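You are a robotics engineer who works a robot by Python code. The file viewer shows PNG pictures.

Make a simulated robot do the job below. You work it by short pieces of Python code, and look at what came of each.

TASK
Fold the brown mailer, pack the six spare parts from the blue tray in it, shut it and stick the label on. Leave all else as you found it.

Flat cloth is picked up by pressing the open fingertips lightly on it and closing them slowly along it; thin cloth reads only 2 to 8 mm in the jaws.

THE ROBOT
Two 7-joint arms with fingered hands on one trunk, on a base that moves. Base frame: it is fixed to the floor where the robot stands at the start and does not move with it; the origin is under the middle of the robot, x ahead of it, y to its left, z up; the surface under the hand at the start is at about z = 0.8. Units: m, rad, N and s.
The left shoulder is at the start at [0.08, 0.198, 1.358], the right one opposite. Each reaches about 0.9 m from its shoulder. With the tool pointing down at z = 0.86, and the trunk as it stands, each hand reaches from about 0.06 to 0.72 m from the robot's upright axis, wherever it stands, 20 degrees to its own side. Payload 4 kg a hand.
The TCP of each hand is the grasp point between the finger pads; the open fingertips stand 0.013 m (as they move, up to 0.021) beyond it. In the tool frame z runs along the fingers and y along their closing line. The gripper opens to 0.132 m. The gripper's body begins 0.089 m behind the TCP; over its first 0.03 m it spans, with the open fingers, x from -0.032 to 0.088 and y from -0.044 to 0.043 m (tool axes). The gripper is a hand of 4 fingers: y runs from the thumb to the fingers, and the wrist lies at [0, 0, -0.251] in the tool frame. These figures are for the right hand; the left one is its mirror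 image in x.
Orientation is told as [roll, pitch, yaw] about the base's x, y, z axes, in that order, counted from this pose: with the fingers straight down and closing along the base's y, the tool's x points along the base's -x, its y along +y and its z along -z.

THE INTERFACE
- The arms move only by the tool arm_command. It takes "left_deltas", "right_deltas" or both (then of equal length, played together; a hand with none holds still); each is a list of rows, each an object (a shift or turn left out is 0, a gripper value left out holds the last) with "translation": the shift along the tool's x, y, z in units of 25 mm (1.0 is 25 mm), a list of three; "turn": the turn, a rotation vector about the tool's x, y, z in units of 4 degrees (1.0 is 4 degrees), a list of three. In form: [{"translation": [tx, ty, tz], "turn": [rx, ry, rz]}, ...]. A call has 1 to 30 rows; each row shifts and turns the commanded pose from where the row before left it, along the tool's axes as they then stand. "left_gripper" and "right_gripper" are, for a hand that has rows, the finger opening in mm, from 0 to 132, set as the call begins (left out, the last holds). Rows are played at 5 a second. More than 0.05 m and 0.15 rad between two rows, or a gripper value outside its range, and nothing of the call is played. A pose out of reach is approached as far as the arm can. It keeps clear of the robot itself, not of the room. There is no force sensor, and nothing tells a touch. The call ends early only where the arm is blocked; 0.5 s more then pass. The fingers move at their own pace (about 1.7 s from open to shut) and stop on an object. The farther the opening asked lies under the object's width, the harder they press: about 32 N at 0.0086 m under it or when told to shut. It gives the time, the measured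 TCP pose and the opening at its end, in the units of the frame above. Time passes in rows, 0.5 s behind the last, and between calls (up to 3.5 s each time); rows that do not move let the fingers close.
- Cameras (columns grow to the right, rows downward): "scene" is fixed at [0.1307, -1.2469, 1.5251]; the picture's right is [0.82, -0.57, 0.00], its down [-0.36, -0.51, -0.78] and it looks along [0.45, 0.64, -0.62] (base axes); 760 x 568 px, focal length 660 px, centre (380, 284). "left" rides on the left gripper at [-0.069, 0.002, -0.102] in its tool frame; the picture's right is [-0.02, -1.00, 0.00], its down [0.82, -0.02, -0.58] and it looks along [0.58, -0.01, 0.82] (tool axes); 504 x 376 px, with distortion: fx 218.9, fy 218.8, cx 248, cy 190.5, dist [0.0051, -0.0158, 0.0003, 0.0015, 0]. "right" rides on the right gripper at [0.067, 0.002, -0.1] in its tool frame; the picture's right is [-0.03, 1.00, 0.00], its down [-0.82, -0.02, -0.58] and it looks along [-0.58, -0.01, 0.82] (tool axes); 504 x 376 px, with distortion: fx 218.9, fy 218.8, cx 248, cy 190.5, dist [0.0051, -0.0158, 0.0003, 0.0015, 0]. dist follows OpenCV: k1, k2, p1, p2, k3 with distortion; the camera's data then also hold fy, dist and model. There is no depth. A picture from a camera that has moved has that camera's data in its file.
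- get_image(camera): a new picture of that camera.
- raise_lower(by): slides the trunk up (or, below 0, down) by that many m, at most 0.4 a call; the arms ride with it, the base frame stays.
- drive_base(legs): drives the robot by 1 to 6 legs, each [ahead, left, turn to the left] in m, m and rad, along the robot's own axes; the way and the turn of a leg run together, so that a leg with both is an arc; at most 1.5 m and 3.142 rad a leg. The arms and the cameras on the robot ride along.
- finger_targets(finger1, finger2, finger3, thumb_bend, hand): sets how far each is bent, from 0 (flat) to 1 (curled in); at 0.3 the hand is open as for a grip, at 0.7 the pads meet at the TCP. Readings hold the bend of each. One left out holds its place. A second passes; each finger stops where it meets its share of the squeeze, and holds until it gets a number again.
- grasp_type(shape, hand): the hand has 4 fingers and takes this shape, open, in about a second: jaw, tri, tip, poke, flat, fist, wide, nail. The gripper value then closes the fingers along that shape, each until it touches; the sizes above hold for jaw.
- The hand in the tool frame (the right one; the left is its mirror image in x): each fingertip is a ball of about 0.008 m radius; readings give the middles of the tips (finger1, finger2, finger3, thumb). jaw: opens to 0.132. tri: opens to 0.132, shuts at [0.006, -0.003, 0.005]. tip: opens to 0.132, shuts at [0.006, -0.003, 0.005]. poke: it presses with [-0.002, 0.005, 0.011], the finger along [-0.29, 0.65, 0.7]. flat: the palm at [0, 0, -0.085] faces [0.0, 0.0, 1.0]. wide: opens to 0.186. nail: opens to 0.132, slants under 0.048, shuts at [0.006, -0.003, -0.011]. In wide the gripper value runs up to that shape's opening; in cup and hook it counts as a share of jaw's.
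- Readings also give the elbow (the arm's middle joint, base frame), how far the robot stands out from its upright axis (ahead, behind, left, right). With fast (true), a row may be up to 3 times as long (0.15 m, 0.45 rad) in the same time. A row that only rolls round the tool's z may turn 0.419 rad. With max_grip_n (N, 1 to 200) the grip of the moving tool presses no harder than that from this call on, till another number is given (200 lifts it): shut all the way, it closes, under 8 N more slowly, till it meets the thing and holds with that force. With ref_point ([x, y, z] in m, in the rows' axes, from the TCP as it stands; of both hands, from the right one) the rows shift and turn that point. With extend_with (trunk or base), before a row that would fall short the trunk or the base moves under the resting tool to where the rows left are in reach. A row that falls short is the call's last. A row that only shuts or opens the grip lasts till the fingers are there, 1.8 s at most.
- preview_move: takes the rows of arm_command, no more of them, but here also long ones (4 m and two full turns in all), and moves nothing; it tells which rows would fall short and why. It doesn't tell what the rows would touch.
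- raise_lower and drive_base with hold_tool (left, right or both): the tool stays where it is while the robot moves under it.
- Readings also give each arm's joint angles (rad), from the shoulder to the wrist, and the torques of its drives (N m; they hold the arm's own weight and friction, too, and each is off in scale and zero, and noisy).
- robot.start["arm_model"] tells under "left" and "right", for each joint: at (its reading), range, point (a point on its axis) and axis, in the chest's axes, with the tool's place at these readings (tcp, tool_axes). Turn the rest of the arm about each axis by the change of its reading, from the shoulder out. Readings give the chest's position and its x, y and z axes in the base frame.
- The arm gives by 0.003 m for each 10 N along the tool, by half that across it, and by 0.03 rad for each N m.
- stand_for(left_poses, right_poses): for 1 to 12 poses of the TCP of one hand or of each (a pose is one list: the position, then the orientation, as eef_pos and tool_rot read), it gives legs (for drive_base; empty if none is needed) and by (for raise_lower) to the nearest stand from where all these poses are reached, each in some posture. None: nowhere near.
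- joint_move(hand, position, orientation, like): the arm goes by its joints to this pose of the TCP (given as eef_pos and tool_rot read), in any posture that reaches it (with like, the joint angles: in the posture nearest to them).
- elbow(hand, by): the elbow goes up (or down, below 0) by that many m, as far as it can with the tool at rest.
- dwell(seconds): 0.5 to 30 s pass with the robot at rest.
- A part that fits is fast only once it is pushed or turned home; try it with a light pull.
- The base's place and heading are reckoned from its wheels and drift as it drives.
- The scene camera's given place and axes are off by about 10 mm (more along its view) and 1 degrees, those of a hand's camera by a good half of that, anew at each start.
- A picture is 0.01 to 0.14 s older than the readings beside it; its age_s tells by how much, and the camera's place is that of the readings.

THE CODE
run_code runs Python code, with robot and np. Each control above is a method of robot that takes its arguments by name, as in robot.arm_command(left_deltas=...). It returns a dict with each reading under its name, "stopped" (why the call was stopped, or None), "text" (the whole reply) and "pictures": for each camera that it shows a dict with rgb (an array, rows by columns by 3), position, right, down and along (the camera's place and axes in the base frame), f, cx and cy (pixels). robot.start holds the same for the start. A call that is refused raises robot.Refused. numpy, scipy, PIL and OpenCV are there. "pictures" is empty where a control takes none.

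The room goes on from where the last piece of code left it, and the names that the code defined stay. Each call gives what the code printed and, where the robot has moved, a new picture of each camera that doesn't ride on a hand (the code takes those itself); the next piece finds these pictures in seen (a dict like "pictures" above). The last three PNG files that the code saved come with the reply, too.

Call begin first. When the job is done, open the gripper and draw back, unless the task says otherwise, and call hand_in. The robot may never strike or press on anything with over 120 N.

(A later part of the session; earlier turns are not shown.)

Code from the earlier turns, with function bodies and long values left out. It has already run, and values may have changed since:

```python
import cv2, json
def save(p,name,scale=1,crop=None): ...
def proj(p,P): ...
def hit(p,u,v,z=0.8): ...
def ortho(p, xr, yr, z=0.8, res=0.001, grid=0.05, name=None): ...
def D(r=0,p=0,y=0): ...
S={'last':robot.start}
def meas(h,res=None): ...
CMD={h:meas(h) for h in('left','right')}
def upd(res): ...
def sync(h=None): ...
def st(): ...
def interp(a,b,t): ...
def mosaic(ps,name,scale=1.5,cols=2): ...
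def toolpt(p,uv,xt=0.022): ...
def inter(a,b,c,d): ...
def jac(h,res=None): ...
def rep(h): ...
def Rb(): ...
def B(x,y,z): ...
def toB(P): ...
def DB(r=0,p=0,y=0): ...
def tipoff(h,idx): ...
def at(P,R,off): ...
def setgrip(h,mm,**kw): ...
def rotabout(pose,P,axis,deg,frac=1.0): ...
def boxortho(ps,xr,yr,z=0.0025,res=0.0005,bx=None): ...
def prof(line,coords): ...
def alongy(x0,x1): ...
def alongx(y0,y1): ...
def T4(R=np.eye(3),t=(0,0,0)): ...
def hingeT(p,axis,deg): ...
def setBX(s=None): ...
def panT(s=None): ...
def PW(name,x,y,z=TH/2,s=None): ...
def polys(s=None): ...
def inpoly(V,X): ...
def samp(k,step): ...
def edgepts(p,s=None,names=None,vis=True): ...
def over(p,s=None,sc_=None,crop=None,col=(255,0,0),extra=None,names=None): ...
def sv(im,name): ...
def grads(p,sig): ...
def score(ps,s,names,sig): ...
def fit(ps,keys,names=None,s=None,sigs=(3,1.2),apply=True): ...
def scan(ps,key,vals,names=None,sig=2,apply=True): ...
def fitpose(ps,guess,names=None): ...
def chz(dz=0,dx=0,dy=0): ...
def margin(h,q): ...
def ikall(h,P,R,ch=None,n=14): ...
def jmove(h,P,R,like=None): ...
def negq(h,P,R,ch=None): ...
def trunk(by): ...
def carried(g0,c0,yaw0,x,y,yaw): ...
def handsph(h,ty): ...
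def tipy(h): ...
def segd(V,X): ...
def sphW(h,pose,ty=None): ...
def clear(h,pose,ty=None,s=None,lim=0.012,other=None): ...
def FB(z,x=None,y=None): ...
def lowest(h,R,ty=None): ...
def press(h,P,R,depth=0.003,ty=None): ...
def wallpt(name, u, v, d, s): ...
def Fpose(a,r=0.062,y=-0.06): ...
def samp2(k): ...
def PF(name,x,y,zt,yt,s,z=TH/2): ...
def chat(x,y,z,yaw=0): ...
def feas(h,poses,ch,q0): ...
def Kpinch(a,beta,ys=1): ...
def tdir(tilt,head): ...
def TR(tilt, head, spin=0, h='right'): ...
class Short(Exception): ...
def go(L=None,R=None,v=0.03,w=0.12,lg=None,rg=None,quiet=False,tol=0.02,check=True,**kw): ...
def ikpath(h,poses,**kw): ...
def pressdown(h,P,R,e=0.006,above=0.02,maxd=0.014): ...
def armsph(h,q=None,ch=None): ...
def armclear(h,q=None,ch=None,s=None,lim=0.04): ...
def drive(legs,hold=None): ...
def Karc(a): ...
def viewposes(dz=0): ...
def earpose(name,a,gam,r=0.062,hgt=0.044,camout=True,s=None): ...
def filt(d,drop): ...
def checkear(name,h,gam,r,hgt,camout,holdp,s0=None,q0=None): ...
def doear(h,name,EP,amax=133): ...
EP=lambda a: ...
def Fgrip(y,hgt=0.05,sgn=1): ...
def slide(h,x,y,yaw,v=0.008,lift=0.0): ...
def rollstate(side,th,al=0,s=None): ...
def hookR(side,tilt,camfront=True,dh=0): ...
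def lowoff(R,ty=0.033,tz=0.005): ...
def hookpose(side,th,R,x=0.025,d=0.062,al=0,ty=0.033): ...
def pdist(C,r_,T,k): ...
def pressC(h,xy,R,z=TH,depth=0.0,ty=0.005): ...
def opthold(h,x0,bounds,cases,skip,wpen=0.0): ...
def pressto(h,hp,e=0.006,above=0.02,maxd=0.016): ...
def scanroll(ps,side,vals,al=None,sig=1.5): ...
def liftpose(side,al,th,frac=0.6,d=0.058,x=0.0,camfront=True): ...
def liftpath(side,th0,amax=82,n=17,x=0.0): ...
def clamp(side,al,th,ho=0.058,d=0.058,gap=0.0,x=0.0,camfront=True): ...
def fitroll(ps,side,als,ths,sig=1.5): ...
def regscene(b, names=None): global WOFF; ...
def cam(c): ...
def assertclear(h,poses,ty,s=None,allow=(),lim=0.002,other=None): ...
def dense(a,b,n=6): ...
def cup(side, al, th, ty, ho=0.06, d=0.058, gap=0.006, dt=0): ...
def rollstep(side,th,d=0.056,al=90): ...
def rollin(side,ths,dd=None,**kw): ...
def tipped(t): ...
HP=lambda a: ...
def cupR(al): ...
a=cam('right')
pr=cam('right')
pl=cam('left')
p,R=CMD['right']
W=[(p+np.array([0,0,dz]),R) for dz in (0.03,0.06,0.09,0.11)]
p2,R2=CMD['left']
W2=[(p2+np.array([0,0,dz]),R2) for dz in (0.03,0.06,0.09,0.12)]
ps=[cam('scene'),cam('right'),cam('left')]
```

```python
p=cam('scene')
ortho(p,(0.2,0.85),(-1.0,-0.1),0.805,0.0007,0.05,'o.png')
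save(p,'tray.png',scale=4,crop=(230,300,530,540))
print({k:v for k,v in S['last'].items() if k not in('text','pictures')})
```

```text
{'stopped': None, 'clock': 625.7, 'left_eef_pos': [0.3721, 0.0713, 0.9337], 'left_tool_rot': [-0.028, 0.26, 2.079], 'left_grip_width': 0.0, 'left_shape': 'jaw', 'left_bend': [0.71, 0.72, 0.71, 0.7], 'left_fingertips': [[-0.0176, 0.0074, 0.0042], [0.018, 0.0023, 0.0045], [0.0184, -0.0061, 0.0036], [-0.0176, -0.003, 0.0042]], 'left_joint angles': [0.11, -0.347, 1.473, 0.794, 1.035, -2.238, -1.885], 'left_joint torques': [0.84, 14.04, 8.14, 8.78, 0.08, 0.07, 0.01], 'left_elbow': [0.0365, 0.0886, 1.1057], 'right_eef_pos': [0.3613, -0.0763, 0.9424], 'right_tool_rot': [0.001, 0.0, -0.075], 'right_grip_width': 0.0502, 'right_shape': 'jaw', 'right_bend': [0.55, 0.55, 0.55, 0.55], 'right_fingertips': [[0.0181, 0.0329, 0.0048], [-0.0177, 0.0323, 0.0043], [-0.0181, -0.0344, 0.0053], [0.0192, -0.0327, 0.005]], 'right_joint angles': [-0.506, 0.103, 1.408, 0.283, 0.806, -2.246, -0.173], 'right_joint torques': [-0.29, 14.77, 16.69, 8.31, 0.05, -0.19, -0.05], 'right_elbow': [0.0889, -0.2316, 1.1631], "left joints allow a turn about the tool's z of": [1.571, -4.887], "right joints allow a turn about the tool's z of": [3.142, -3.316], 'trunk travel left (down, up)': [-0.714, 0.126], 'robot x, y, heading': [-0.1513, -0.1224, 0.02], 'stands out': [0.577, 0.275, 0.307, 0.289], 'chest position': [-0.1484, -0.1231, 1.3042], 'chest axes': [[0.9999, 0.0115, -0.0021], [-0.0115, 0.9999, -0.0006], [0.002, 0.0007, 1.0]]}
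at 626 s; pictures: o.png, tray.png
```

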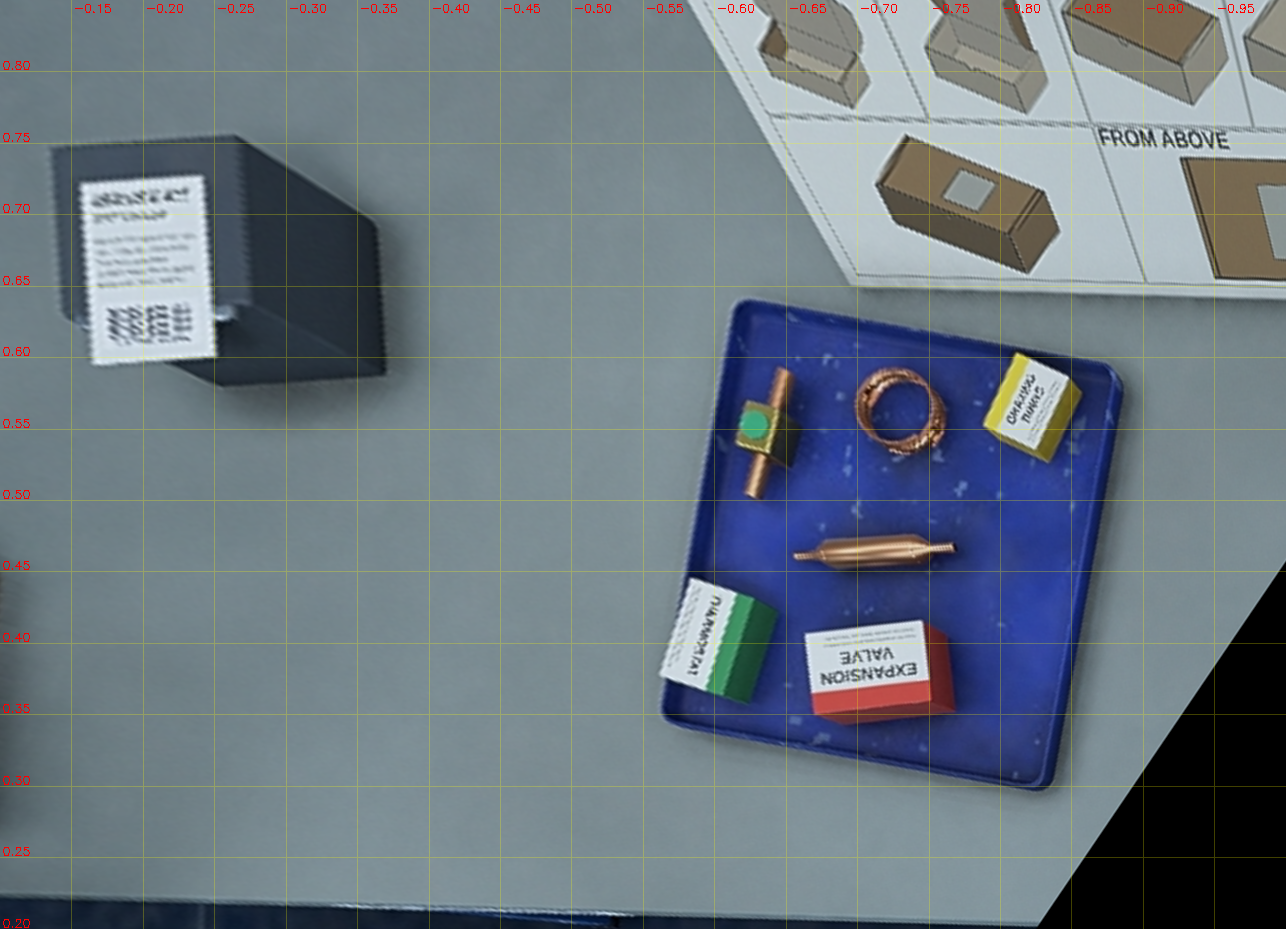

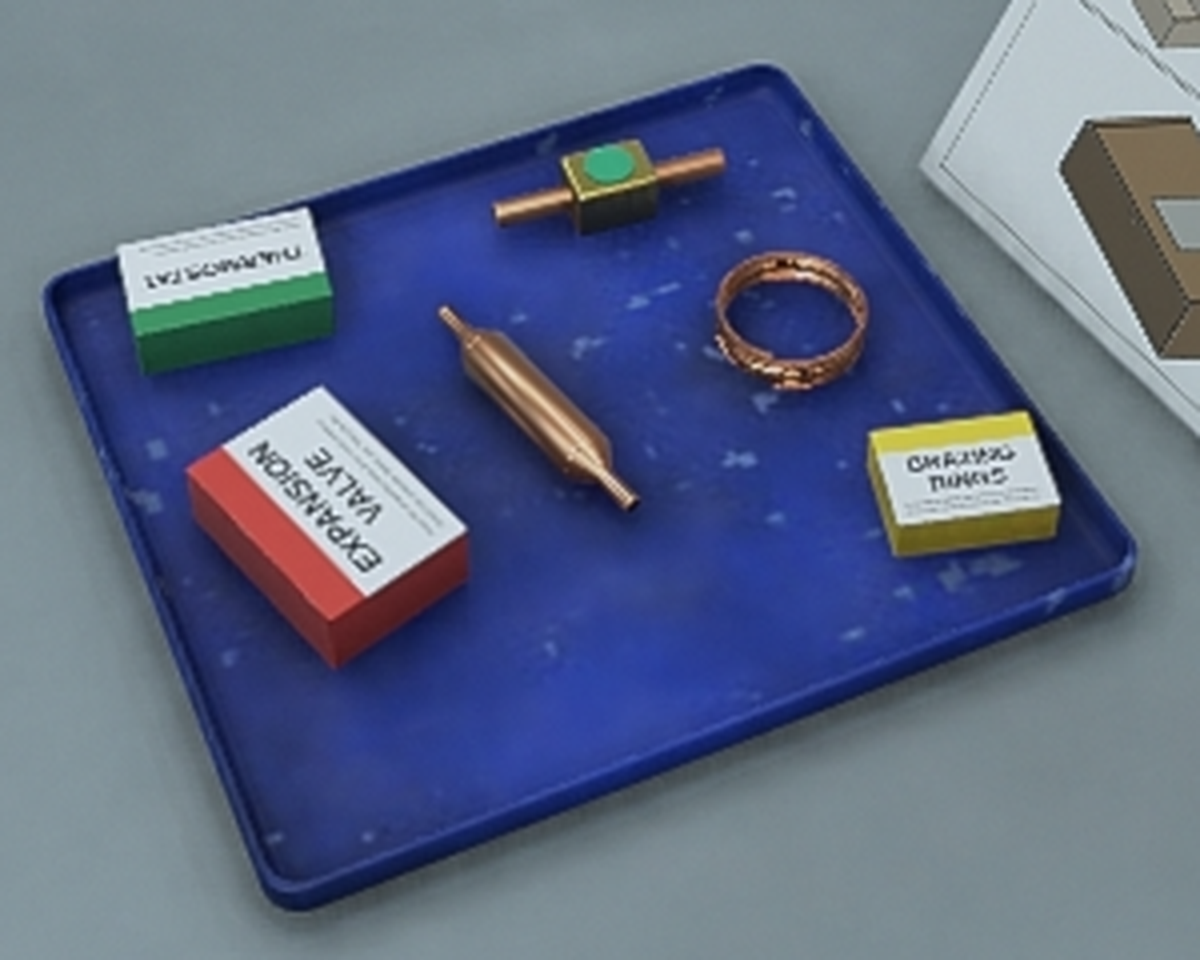

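```python
Lp=(np.array([0.27,0.13,0.99]),D(0,0,150))
W=dense([CMD['left'],Lp]) if False else [interp(CMD['left'],Lp,t) for t in (0.25,0.5,0.75,1)]
for w in W: print(clear('left',w,0.008,other=(CMD['right'],0.033)))
g=(B(0,-0.134,0.055),hookR('R',0)); up=(g[0]+np.array([0,0,0.06]),g[1])
go(L=W,R=[up],v=0.02,w=0.1,rg=40)
print(clear('right',g,0.028))
go(R=g,v=0.012)
setgrip('right',0,max_grip_n=14)
rep('right')
```

```text
{}
{}
{}
{}
Traceback (most recent call last):
  File "code105", line 5, in <module>
    go(L=W,R=[up],v=0.02,w=0.1,rg=40)
    ~~^^^^^^^^^^^^^^^^^^^^^^^^^^^^^^^
  File "code49", line 12, in go
    if 'every row is in reach' not in t: raise Short('preview: '+t[:500])
                                         ^^^^^^^^^^^^^^^^^^^^^^^^^^^^^^^^
Short: preview: left hand would fall short: row 8 (row 8: joint 3, 6 at its end (1 is at the shoulder); short by 0.015 m and 0.07 rad; the last pose is in reach with the trunk moved by 0.05 m; with extend_with the robot looks for a place from which the rows are in reach)
left fingertips at the last pose, as now bent (base frame): [[0.251, 0.133, 0.985], [0.284, 0.119, 0.985], [0.288, 0.127, 0.985], [0.255, 0.142, 0.985]]
right fingertips at the last pose, as now bent (base frame): [[0.345, -0.041, 0.909], [0.38
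at 626 s; pictures: scene
```

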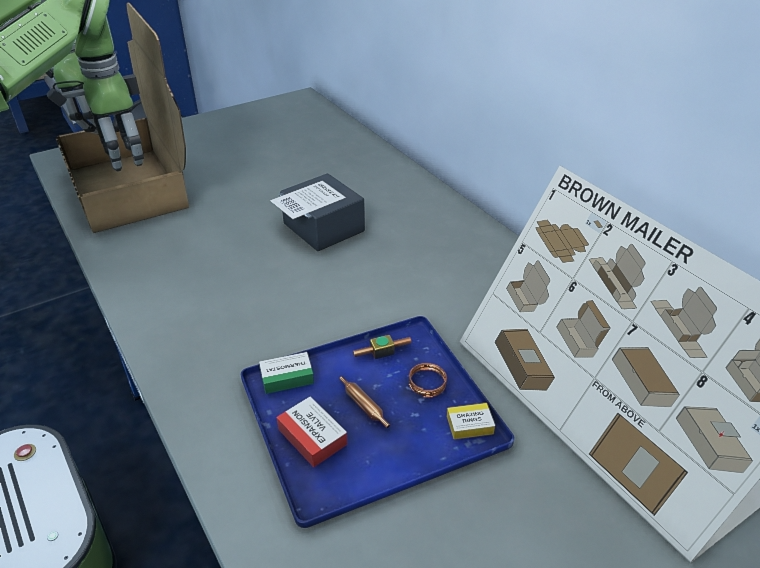

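```python
upd(robot.raise_lower(by=0.07)); sync()
Lp=(np.array([0.29,0.13,0.99]),FB([0.25,-0.2,-0.95],x=[1,-0.3,0]))
g=(B(0,-0.134,0.055),hookR('R',0)); up=(g[0]+np.array([0,0,0.06]),g[1])
go(L=Lp,R=up,v=0.02,w=0.1,rg=40)
print(clear('right',g,0.028))
go(R=g,v=0.012)
setgrip('right',0,max_grip_n=14)
rep('right')
```

```text
STOPPED: stopped in row 8 (left hand): the arm was blocked (arm near the robot's body); the commanded pose is now the measured one
["stopped in row 8 (left hand): the arm was blocked (arm near the robot's body); the commanded pose is now the measured one"]
left [0.3146 0.1129 0.995 ] rpy [  4.9  17.4 149.3] err mm [ 24.6 -17.1   5. ] deg [  2.1  -1.3 -10.9] grip 0.0 q [ 0.27 -0.69  1.61  1.04  1.1  -2.25 -1.5 ]
right [ 0.3614 -0.0762  0.9431] rpy [-0.1  0.1 -4.3] err mm [ 0.2  1.  28.1] deg [-0.   0.1  0.3] grip 0.0397 q [-0.5   0.08  1.33  0.27  0.7  -2.06 -0.28]
Traceback (most recent call last):
  File "code106", line 4, in <module>
    go(L=Lp,R=up,v=0.02,w=0.1,rg=40)
    ~~^^^^^^^^^^^^^^^^^^^^^^^^^^^^^^
  File "code49", line 23, in go
    raise Short('ended short %s'%bad)
Short: ended short ['left', 'right']
at 629 s; pictures: scene
```

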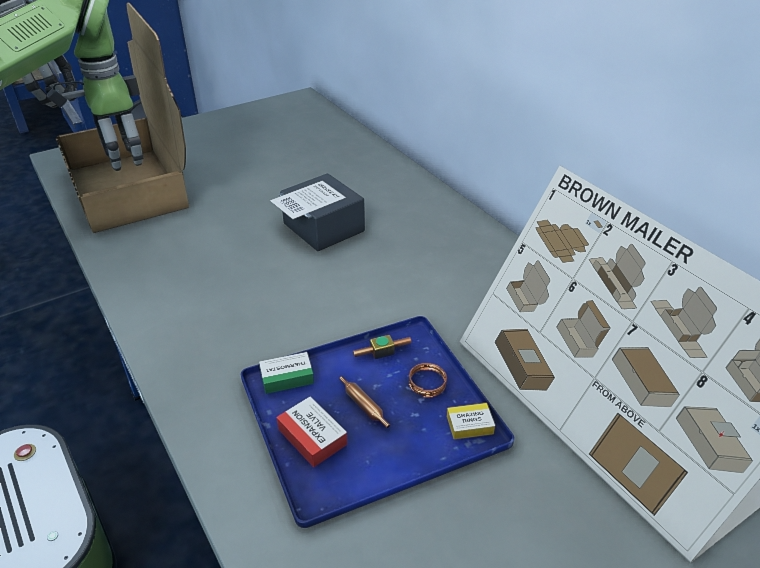

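```python
r_=upd(robot.elbow(hand='left',by=0.08)); sync(); print(r_['left_elbow'],r_['left_joint angles'],r_['chest position'])
go(R=[up,g],v=0.012)
setgrip('right',0,max_grip_n=14)
rep('right')
```

```text
[-0.0258, 0.0873, 1.155] [0.267, -0.693, 1.609, 1.038, 1.096, -2.251, -1.503] [-0.149, -0.1238, 1.3572]
left [0.3127 0.1132 0.9959] rpy [  4.9  17.5 149.4] err mm [ 0.2  0.  -0.2] deg [0. 0. 0.] grip 0.0 q [ 0.27 -0.7   1.6   1.03  1.08 -2.23 -1.52]
right [ 0.3607 -0.0752  0.8516] rpy [-0.1  0.  -4.3] err mm [-0.5  2.  -3.4] deg [-0.1  0.   0.3] grip 0.0397 q [-0.51  0.13  1.06  0.29  0.56 -1.79 -0.42]
right 0.0043 [[0.0181, 0.0126, 0.0052], [-0.0188, 0.0108, 0.0051], [-0.0181, -0.0089, 0.0048], [0.0194, -0.0087, 0.005]]
right cmd [ 0.3612 -0.0772  0.855 ] err [-1.9  0.1 -1.3] rot [0.1 0.3 0.3] tipz [0.8486 0.8485 0.8488 0.8488] w 0.0043 tq [-0.36, 14.78, 17.06, 8.94, 0.04, -0.15, -0.05]
at 635 s; pictures: scene
```

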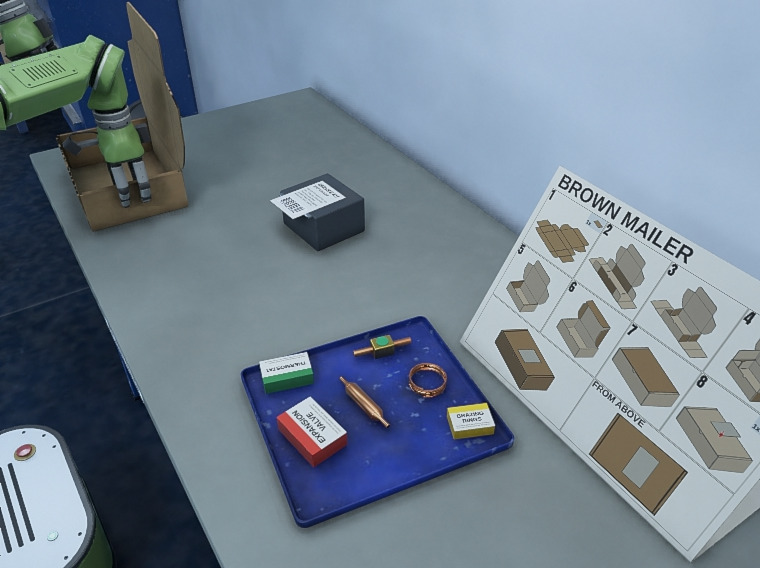

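```python
slide('right',0.375,-0.14,-2,v=0.015); st(); print(S['last']['right_elbow'])
slide('right',0.378,-0.335,0,v=0.015); st(); print(S['last']['right_elbow'])
```

```text
left [0.313  0.1121 0.995 ] rpy [  4.9  17.5 149.4] err mm [ 0.5 -1.1 -1.1] deg [0. 0. 0.] grip 0.0 q [ 0.26 -0.7   1.59  1.03  1.07 -2.21 -1.54]
right [ 0.3688 -0.2755  0.8538] rpy [ 0.2  0.3 -2.1] err mm [-1.5 -1.6 -1.2] deg [ 0.2  0.3 -0.1] grip 0.0043 q [-0.09 -0.17  1.26  0.44  0.59 -1.85 -0.84]
[0.0656, -0.3084, 1.154]
left [0.3128 0.1118 0.9947] rpy [  4.8  17.3 149.1] err mm [ 0.3 -1.4 -1.4] deg [ 0.2  0.1 -0.3] grip 0.0 q [ 0.27 -0.7   1.58  1.03  1.06 -2.2  -1.55]
right [ 0.379  -0.4701  0.8536] rpy [ 0.1  0.1 -0.1] err mm [ 1.  -1.1 -1.4] deg [ 0.1  0.1 -0.1] grip 0.0043 q [ 0.33  0.    1.1   0.4   0.57 -1.83 -1.31]
[0.0875, -0.3756, 1.159]
at 643 s; pictures: scene
```

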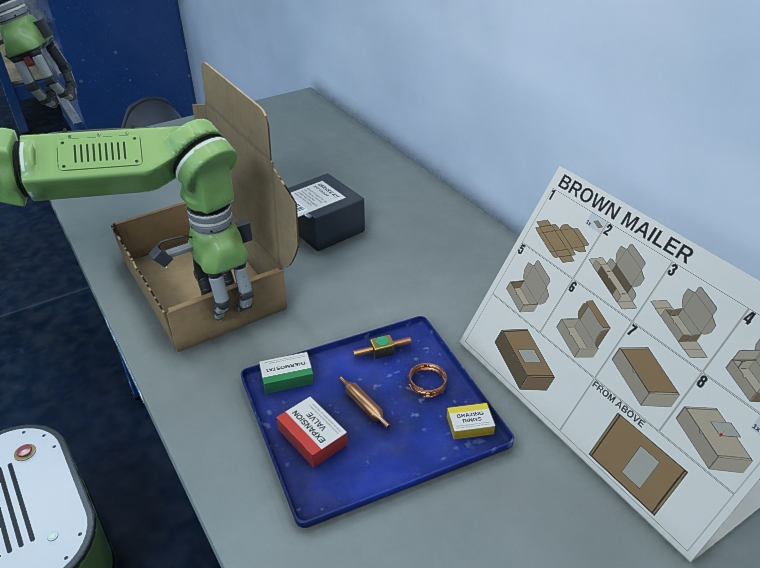

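```python
p=cam('scene')
C,r_,nm=sphW('right',meas('right'))
im=over(p,sc_=6,crop=(100,110,320,360))
for c,r in zip(C,r_):
    u=(proj(p,c[None])[0]+0.5-np.array([100,110]))*6; d=(c-p['position'])@p['along']
    cv2.circle(im,(int(u[0]),int(u[1])),int(r/d*660*6),(0,255,255),1)
sv(im,'s.png'); save(p,'z.png',scale=7,crop=(130,150,290,330))
```

```text
at 643 s; pictures: s.png, z.png
```

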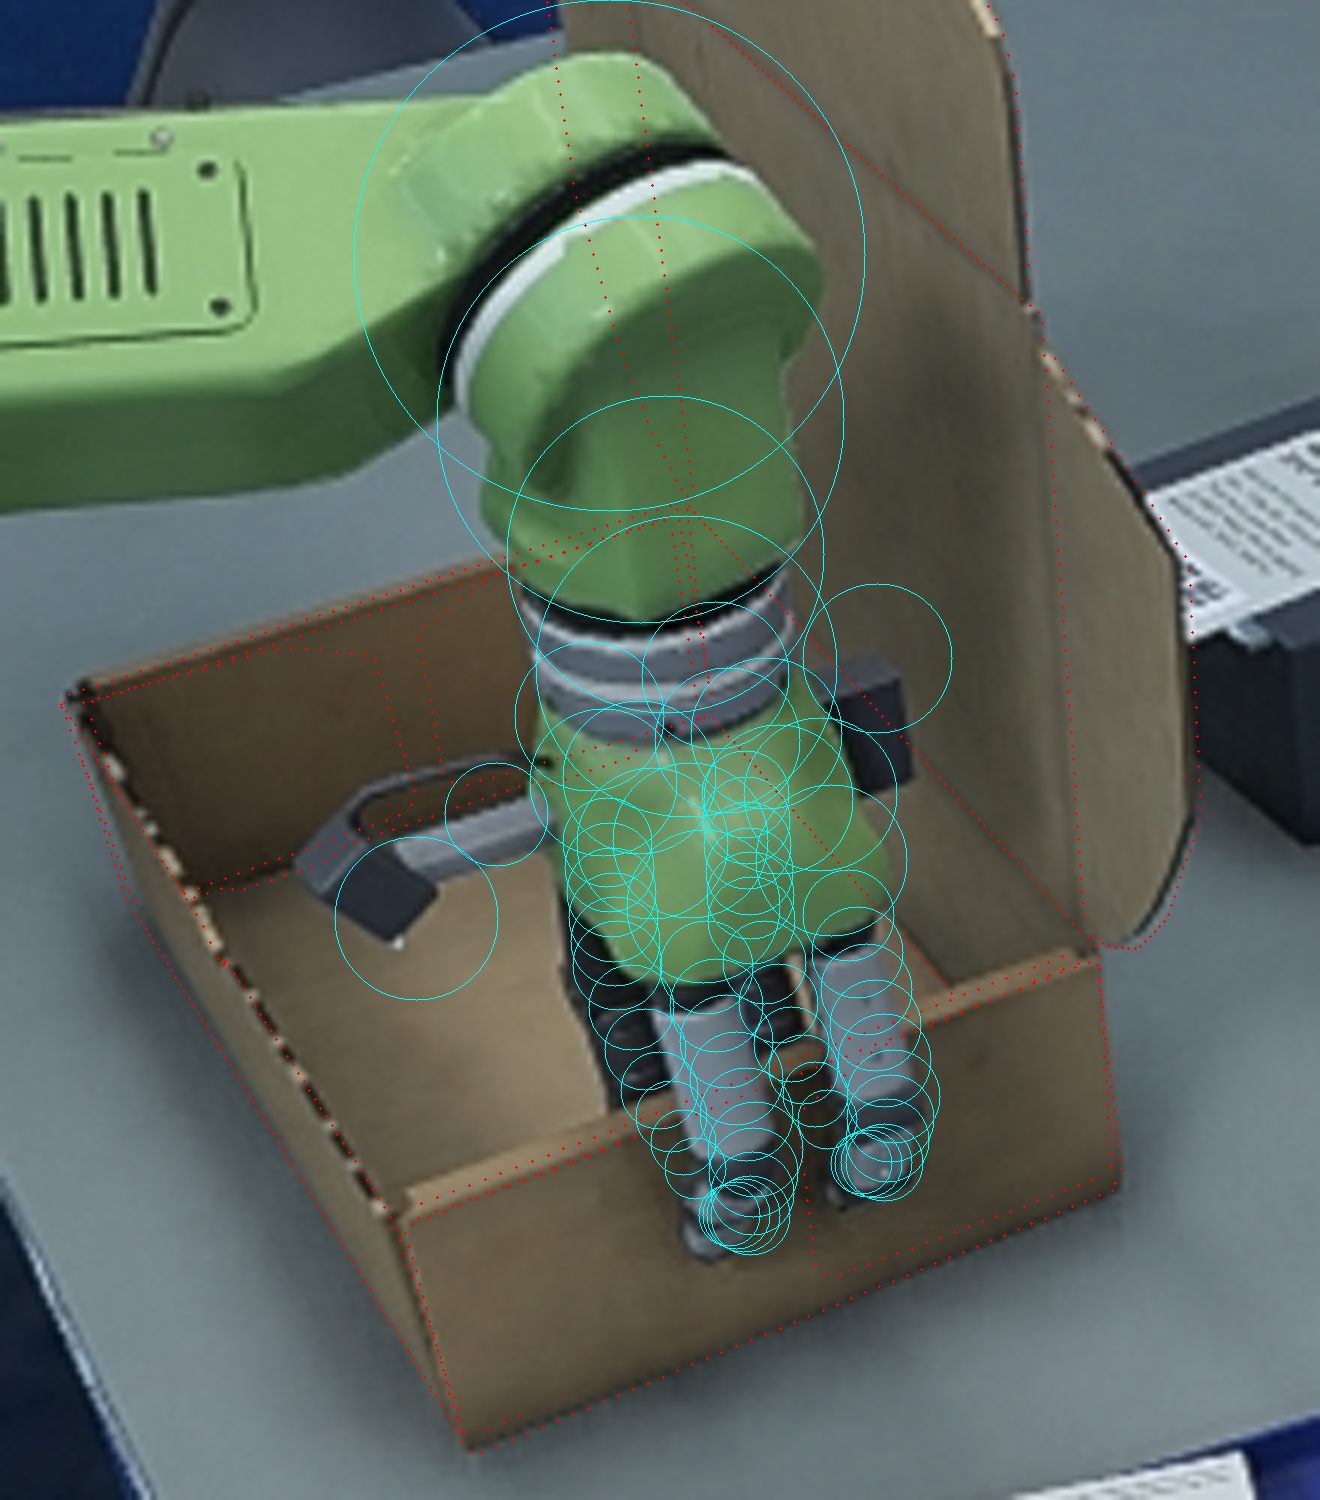

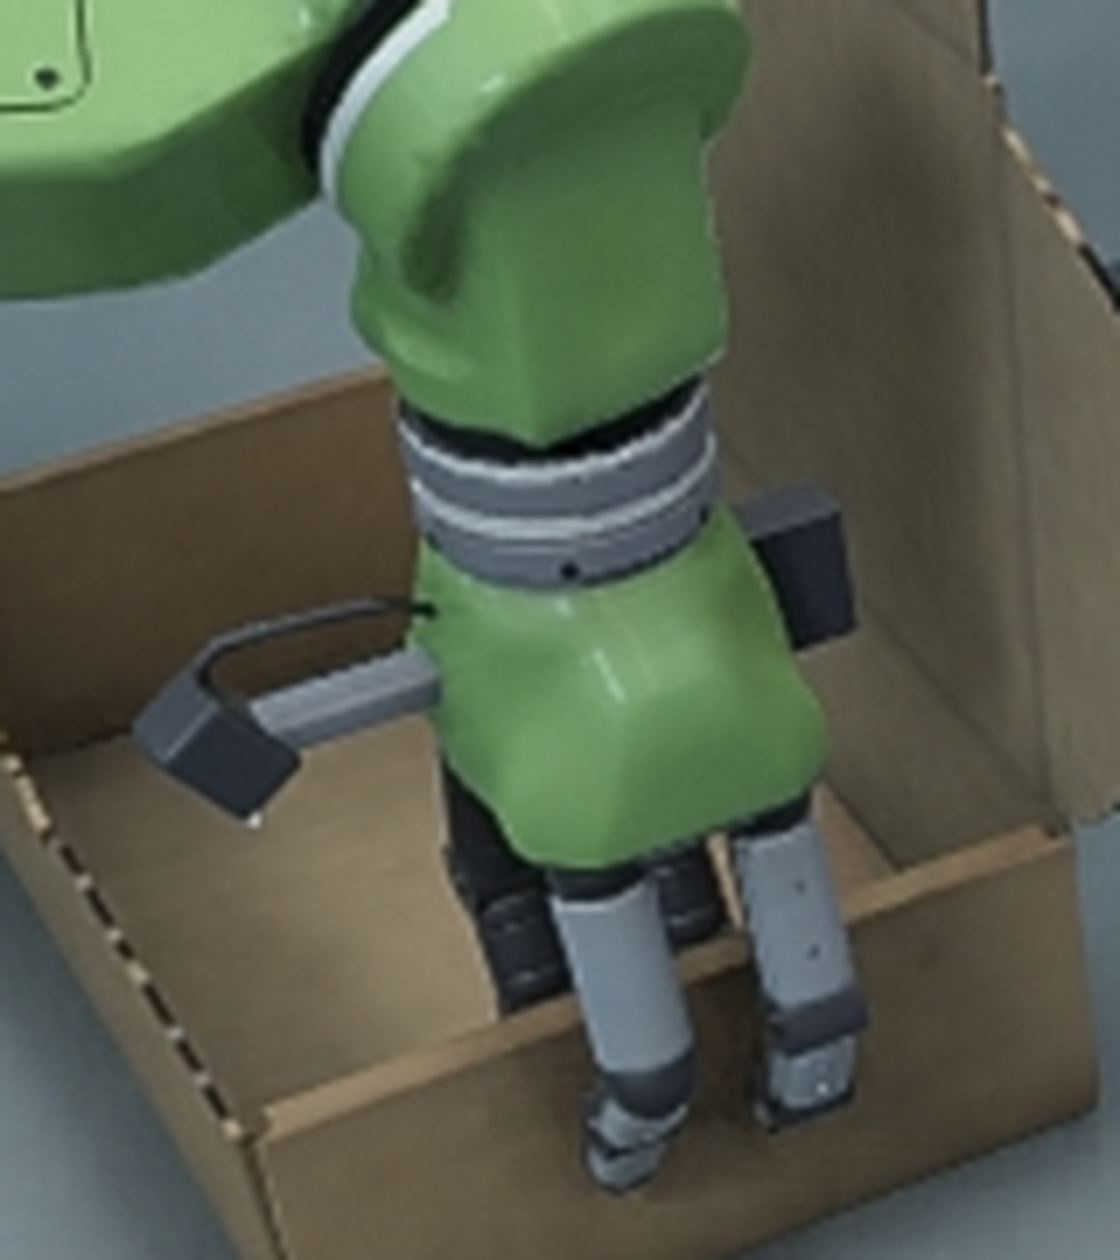

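```python
setgrip('right',40)
p_,R_=CMD['right']
go(R=(p_+np.array([0,0,0.10]),R_),v=0.015,quiet=True)
ps=[cam('right'),cam('scene')]
fit(ps[:1],['x','y','yaw']); regscene(ps[1])
sv(over(ps[0]),'r.png')
Rl=CMD['left'][1]
go(L=[(np.array([0.36,0.22,0.98]),Rl),(np.array([0.34,0.36,0.98]),Rl)],v=0.025)
print(S['last']['left_elbow'])
```

```text
right 0.0411 [[0.0181, 0.0287, 0.0054], [-0.018, 0.0282, 0.0057], [-0.0184, -0.0281, 0.0053], [0.0194, -0.0273, 0.0057]]
fit {'x': 0.3837, 'y': -0.3322, 'yaw': -1.5} 334.9
fit {'x': 0.3799, 'y': -0.3346, 'yaw': -1.0} 494.6
scene offset [-0.0013 -0.0007  0.    ]
left [0.3404 0.3595 0.98  ] rpy [  4.8  17.5 149.1] err mm [ 0.4 -0.5  0. ] deg [ 0.1  0.  -0.2] grip 0.0 q [ 0.75  0.11  1.15  0.55  1.14 -2.26 -1.99]
right [ 0.3771 -0.4684  0.9551] rpy [-0.1  0.1 -0.1] err mm [-0.9  0.6  0.1] deg [-0.1  0.1 -0.1] grip 0.0411 q [ 0.33 -0.07  1.41  0.37  0.74 -2.13 -1.16]
[0.0646, 0.2067, 1.1811]
at 650 s; pictures: scene, r.png
```

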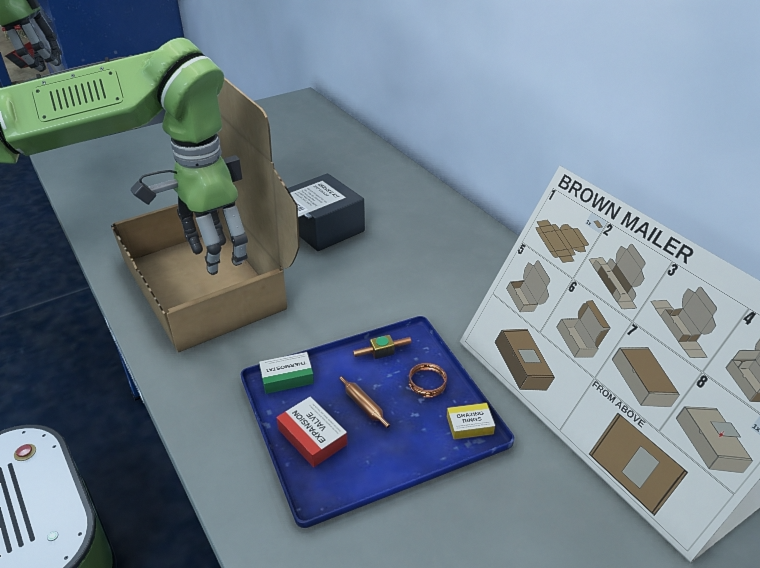

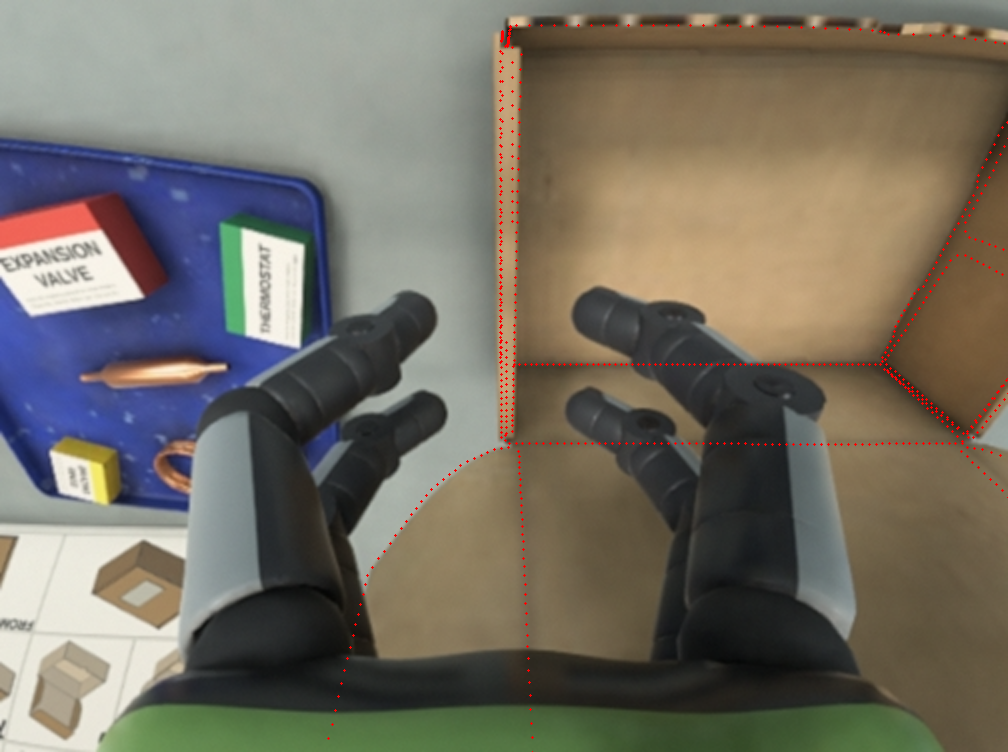

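```python
drive([[0,-0.35,-0.02]])
st()
ps=[cam('right'),cam('scene'),cam('left')]
mosaic([ps[0],ps[2]],'m.png',scale=1.6)
```

```text
base [-0.1534, -0.4642, -0.01] [-0.1494, -0.4619, 1.3661] []
left [0.3489 0.0117 0.9785] rpy [  5.   17.5 148.1] err mm [0. 0. 0.] deg [0. 0. 0.] grip 0.0 q [ 0.75  0.11  1.15  0.55  1.14 -2.26 -1.99]
right [ 0.3677 -0.8165  0.9552] rpy [-0.2 -0.1 -1.3] err mm [0. 0. 0.] deg [0. 0. 0.] grip 0.0411 q [ 0.33 -0.07  1.41  0.37  0.74 -2.13 -1.16]
at 653 s; pictures: scene, m.png
```

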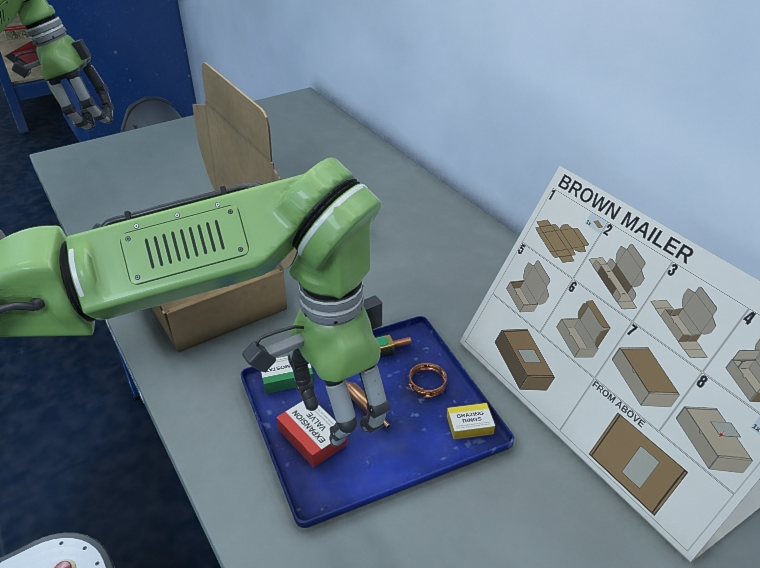

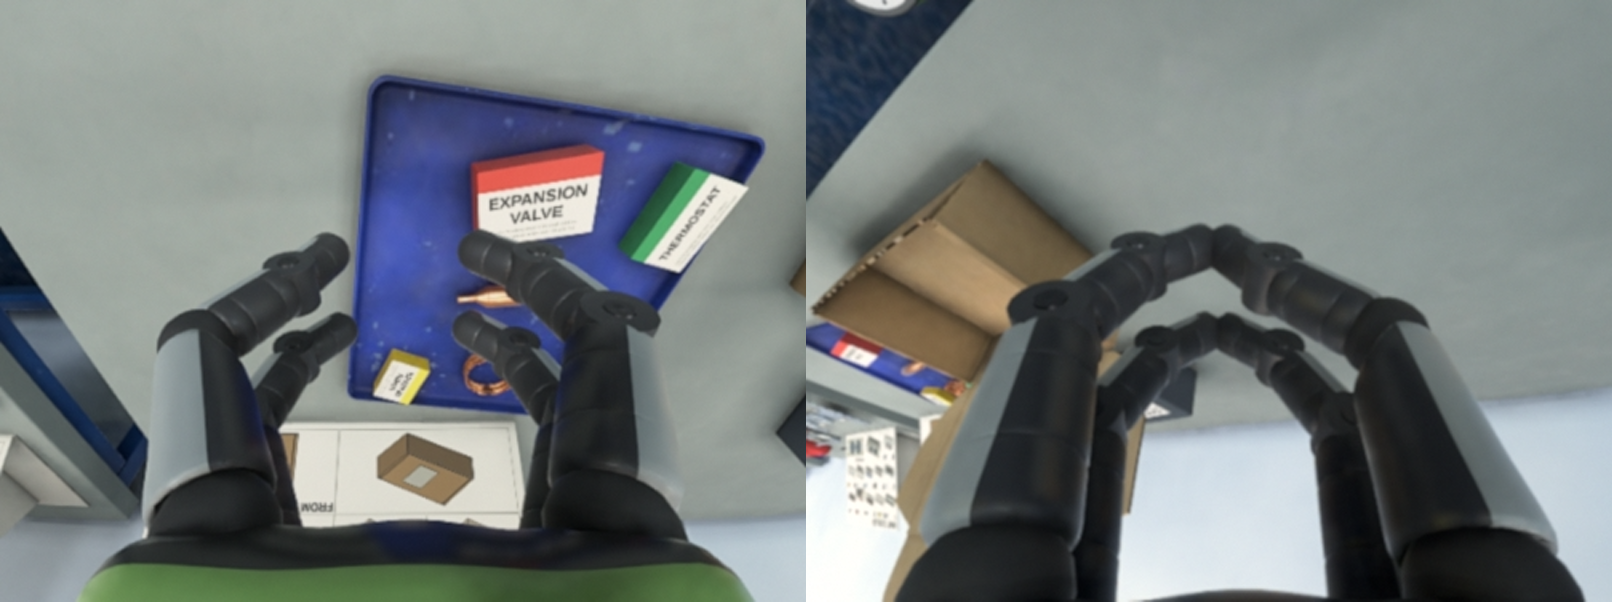

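```python
print('leg foot',hit(ps[1],137,398,0.0))
drive([[0.07,0,0.0]],hold='left')
setgrip('right',132)
TP=[]
for (x,y,z) in ((0.43,-0.80,0.94),(0.43,-0.66,0.94),(0.50,-0.72,0.93)):
    go(R=(np.array([x,y,z]),D(0,0,0)),v=0.03,quiet=True); upd(robot.dwell(seconds=0.5)); TP.append(cam('right'))
st()
mosaic(TP,'m.png',scale=1.6)
```

```text
leg foot [0.28210961 0.2733207  0.        ]
base [-0.0831, -0.4638, -0.011] [-0.0795, -0.4655, 1.3656] []
right 0.1317 [[0.0183, 0.0738, 0.0044], [-0.018, 0.0738, 0.0049], [-0.0176, -0.0743, 0.0062], [0.0183, -0.0735, 0.0046]]
left [0.3495 0.0101 0.9793] rpy [  5.   17.6 147.9] err mm [ 1.1  1.1 -2. ] deg [-0.1  0.1 -0.2] grip 0.0 q [ 0.86 -0.17  1.36  0.64  1.21 -2.36 -2.02]
right [ 0.5009 -0.7204  0.9271] rpy [-0.2  0.1  0. ] err mm [ 0.9 -0.4 -2.9] deg [-0.2  0.1  0. ] grip 0.1317 q [ 0.1   0.17  1.17  0.29  0.66 -1.99 -1.03]
at 663 s; pictures: scene, m.png
```

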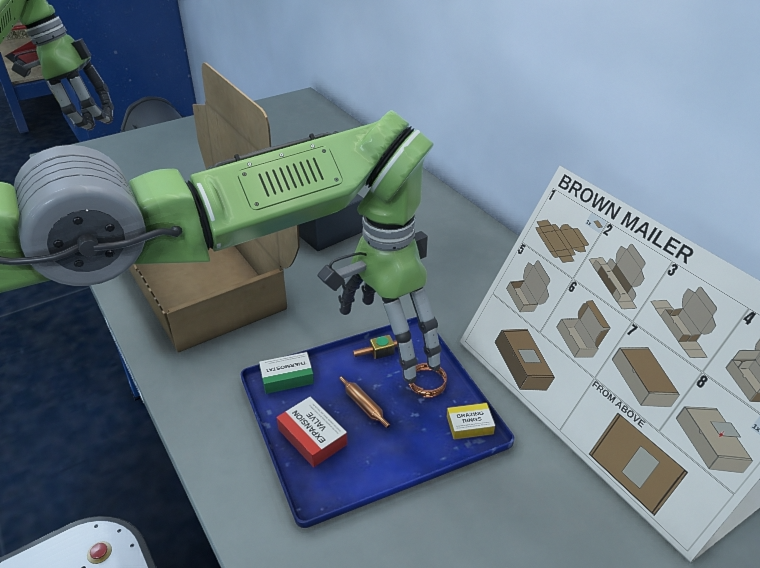

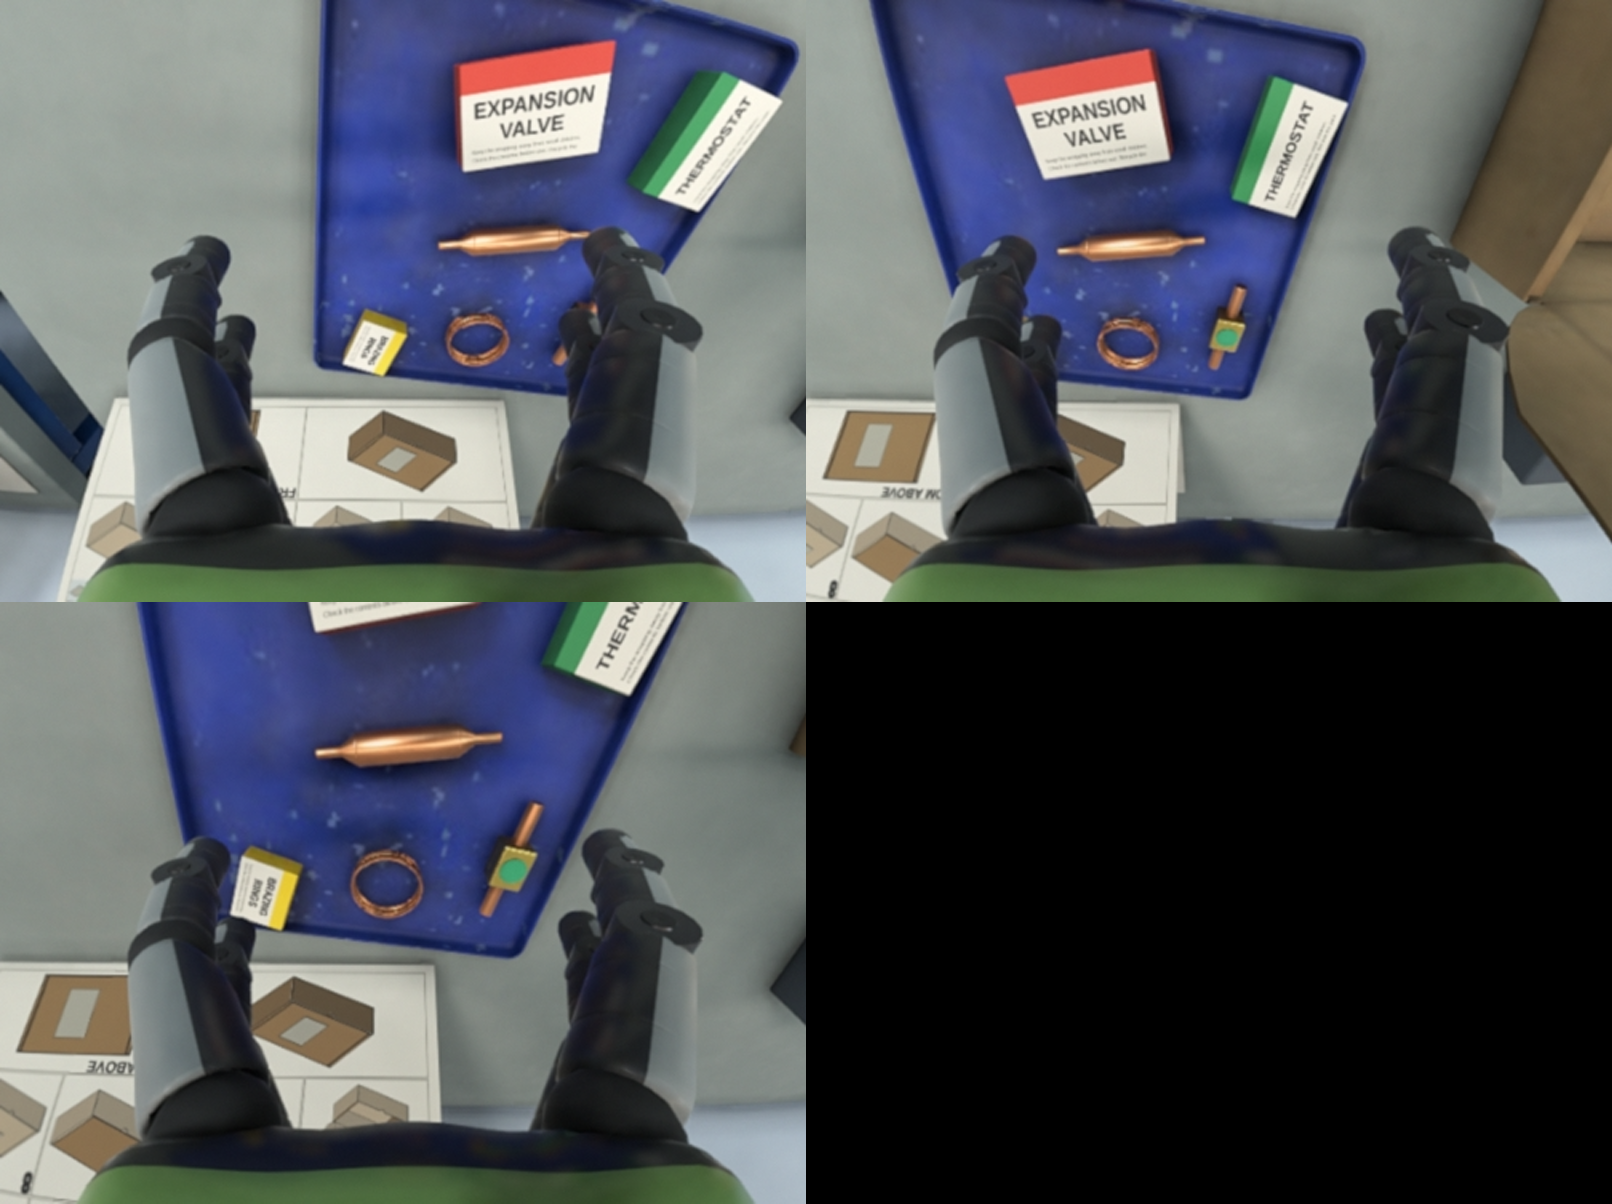

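```python
def tri(obs):
    A=np.zeros((3,3)); b=np.zeros(3); L=[]
    for p,u,v in obs:
        o=np.array(p['position']); q=hit(p,u,v,0.8); d=q-o; d/=np.linalg.norm(d); M=np.eye(3)-np.outer(d,d); A+=M; b+=M@o; L.append((o,M))
    P=np.linalg.solve(A,b); return P,max(np.linalg.norm(M@(P-o)) for o,M in L)
def mo(i,u,v): return (TP[i],(u-(i%2)*806+0.5)/1.6-0.5,(v-(i//2)*602+0.5)/1.6-0.5)
F_={'red':[[mo(0,460,65),mo(1,1005,76)],[mo(0,616,40),mo(1,1149,49)],[mo(0,599,152),mo(1,1168,160)],[mo(0,464,171),mo(1,1045,179)]],
'green':[[mo(0,725,71),mo(1,1273,77)],[mo(0,782,97),mo(1,1347,102)],[mo(0,698,211),mo(1,1296,217),mo(2,630,695)],[mo(0,644,191),mo(1,1233,201)]],
'yellow':[[mo(0,364,320),mo(2,244,862)],[mo(0,407,333),mo(2,298,876)],[mo(0,386,376),mo(2,284,930)],[mo(0,343,365),mo(2,231,915)]],
'drier':[[mo(0,439,245),mo(1,1058,251),mo(2,316,753)],[mo(0,589,235),mo(1,1204,241),mo(2,502,737)]],
'glass':[[mo(1,1240,287),mo(2,536,805)],[mo(1,1215,368),mo(2,485,914)],[mo(1,1226,338),mo(2,512,871)]],
'coil':[[mo(0,477,340),mo(1,1128,343),mo(2,387,884)]],
'tray':[[mo(0,796,42),mo(1,1362,40)],[mo(1,1248,398),mo(2,516,956)]]}
TRI={}
for k,v in F_.items():
    TRI[k]=np.array([tri(o)[0] for o in v]); print(k,[(np.round(tri(o)[0],4).tolist(),round(tri(o)[1]*1000,1)) for o in v])
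for k in('red','green','yellow'):
    P=TRI[k]; print(k,P.mean(0).round(4),[round(np.linalg.norm((P[i]-P[i-1])[:2]),4) for i in range(4)],[round(np.degrees(np.arctan2(*(P[i]-P[i-1])[[1,0]])),1) for i in range(4)])
sc=cam('scene')
a=ortho(TP[2],(0.42,0.64),(-0.88,-0.58),0.815,0.0003,0.02); sv(a,'o.png')
```

```text
red [([0.3553, -0.7655, 0.8293], np.float64(0.7)), ([0.3463, -0.6868, 0.8296], np.float64(0.6)), ([0.3999, -0.6813, 0.8325], np.float64(0.5)), ([0.4094, -0.759, 0.8299], np.float64(0.5))]
green [([0.3602, -0.622, 0.8277], np.float64(0.3)), ([0.3729, -0.5789, 0.8241], np.float64(0.2)), ([0.4396, -0.5997, 0.8257], np.float64(1.1)), ([0.4268, -0.6419, 0.8262], np.float64(0.5))]
yellow [([0.5349, -0.8324, 0.8178], np.float64(1.3)), ([0.5464, -0.7955, 0.821], np.float64(0.4)), ([0.5941, -0.8154, 0.8247], np.float64(0.5)), ([0.5792, -0.8539, 0.824], np.float64(0.8))]
drier [([0.4653, -0.7707, 0.8163], np.float64(0.5)), ([0.4603, -0.6616, 0.8152], np.float64(1.2))]
glass [([0.4995, -0.634, 0.8178], np.float64(0.4)), ([0.5871, -0.6554, 0.8181], np.float64(0.9)), ([0.5409, -0.6455, 0.8303], np.float64(0.0))]
coil [([0.559, -0.7326, 0.8151], np.float64(1.1))]
tray [([0.3447, -0.5723, 0.8115], np.float64(0.1)), ([0.6377, -0.6215, 0.8123], np.float64(0.4))]
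red [ 0.3777 -0.7232  0.8303] [np.float64(0.0546), np.float64(0.0792), np.float64(0.054), np.float64(0.0783)] [np.float64(-173.2), np.float64(96.5), np.float64(5.8), np.float64(-83.0)]
green [ 0.3999 -0.6106  0.8259] [np.float64(0.0694), np.float64(0.045), np.float64(0.0699), np.float64(0.0441)] [np.float64(163.4), np.float64(73.6), np.float64(-17.3), np.float64(-107.0)]
yellow [ 0.5637 -0.8243  0.8219] [np.float64(0.0492), np.float64(0.0387), np.float64(0.0517), np.float64(0.0413)] [np.float64(154.2), np.float64(72.7), np.float64(-22.6), np.float64(-111.1)]
at 663 s; pictures: o.png
```

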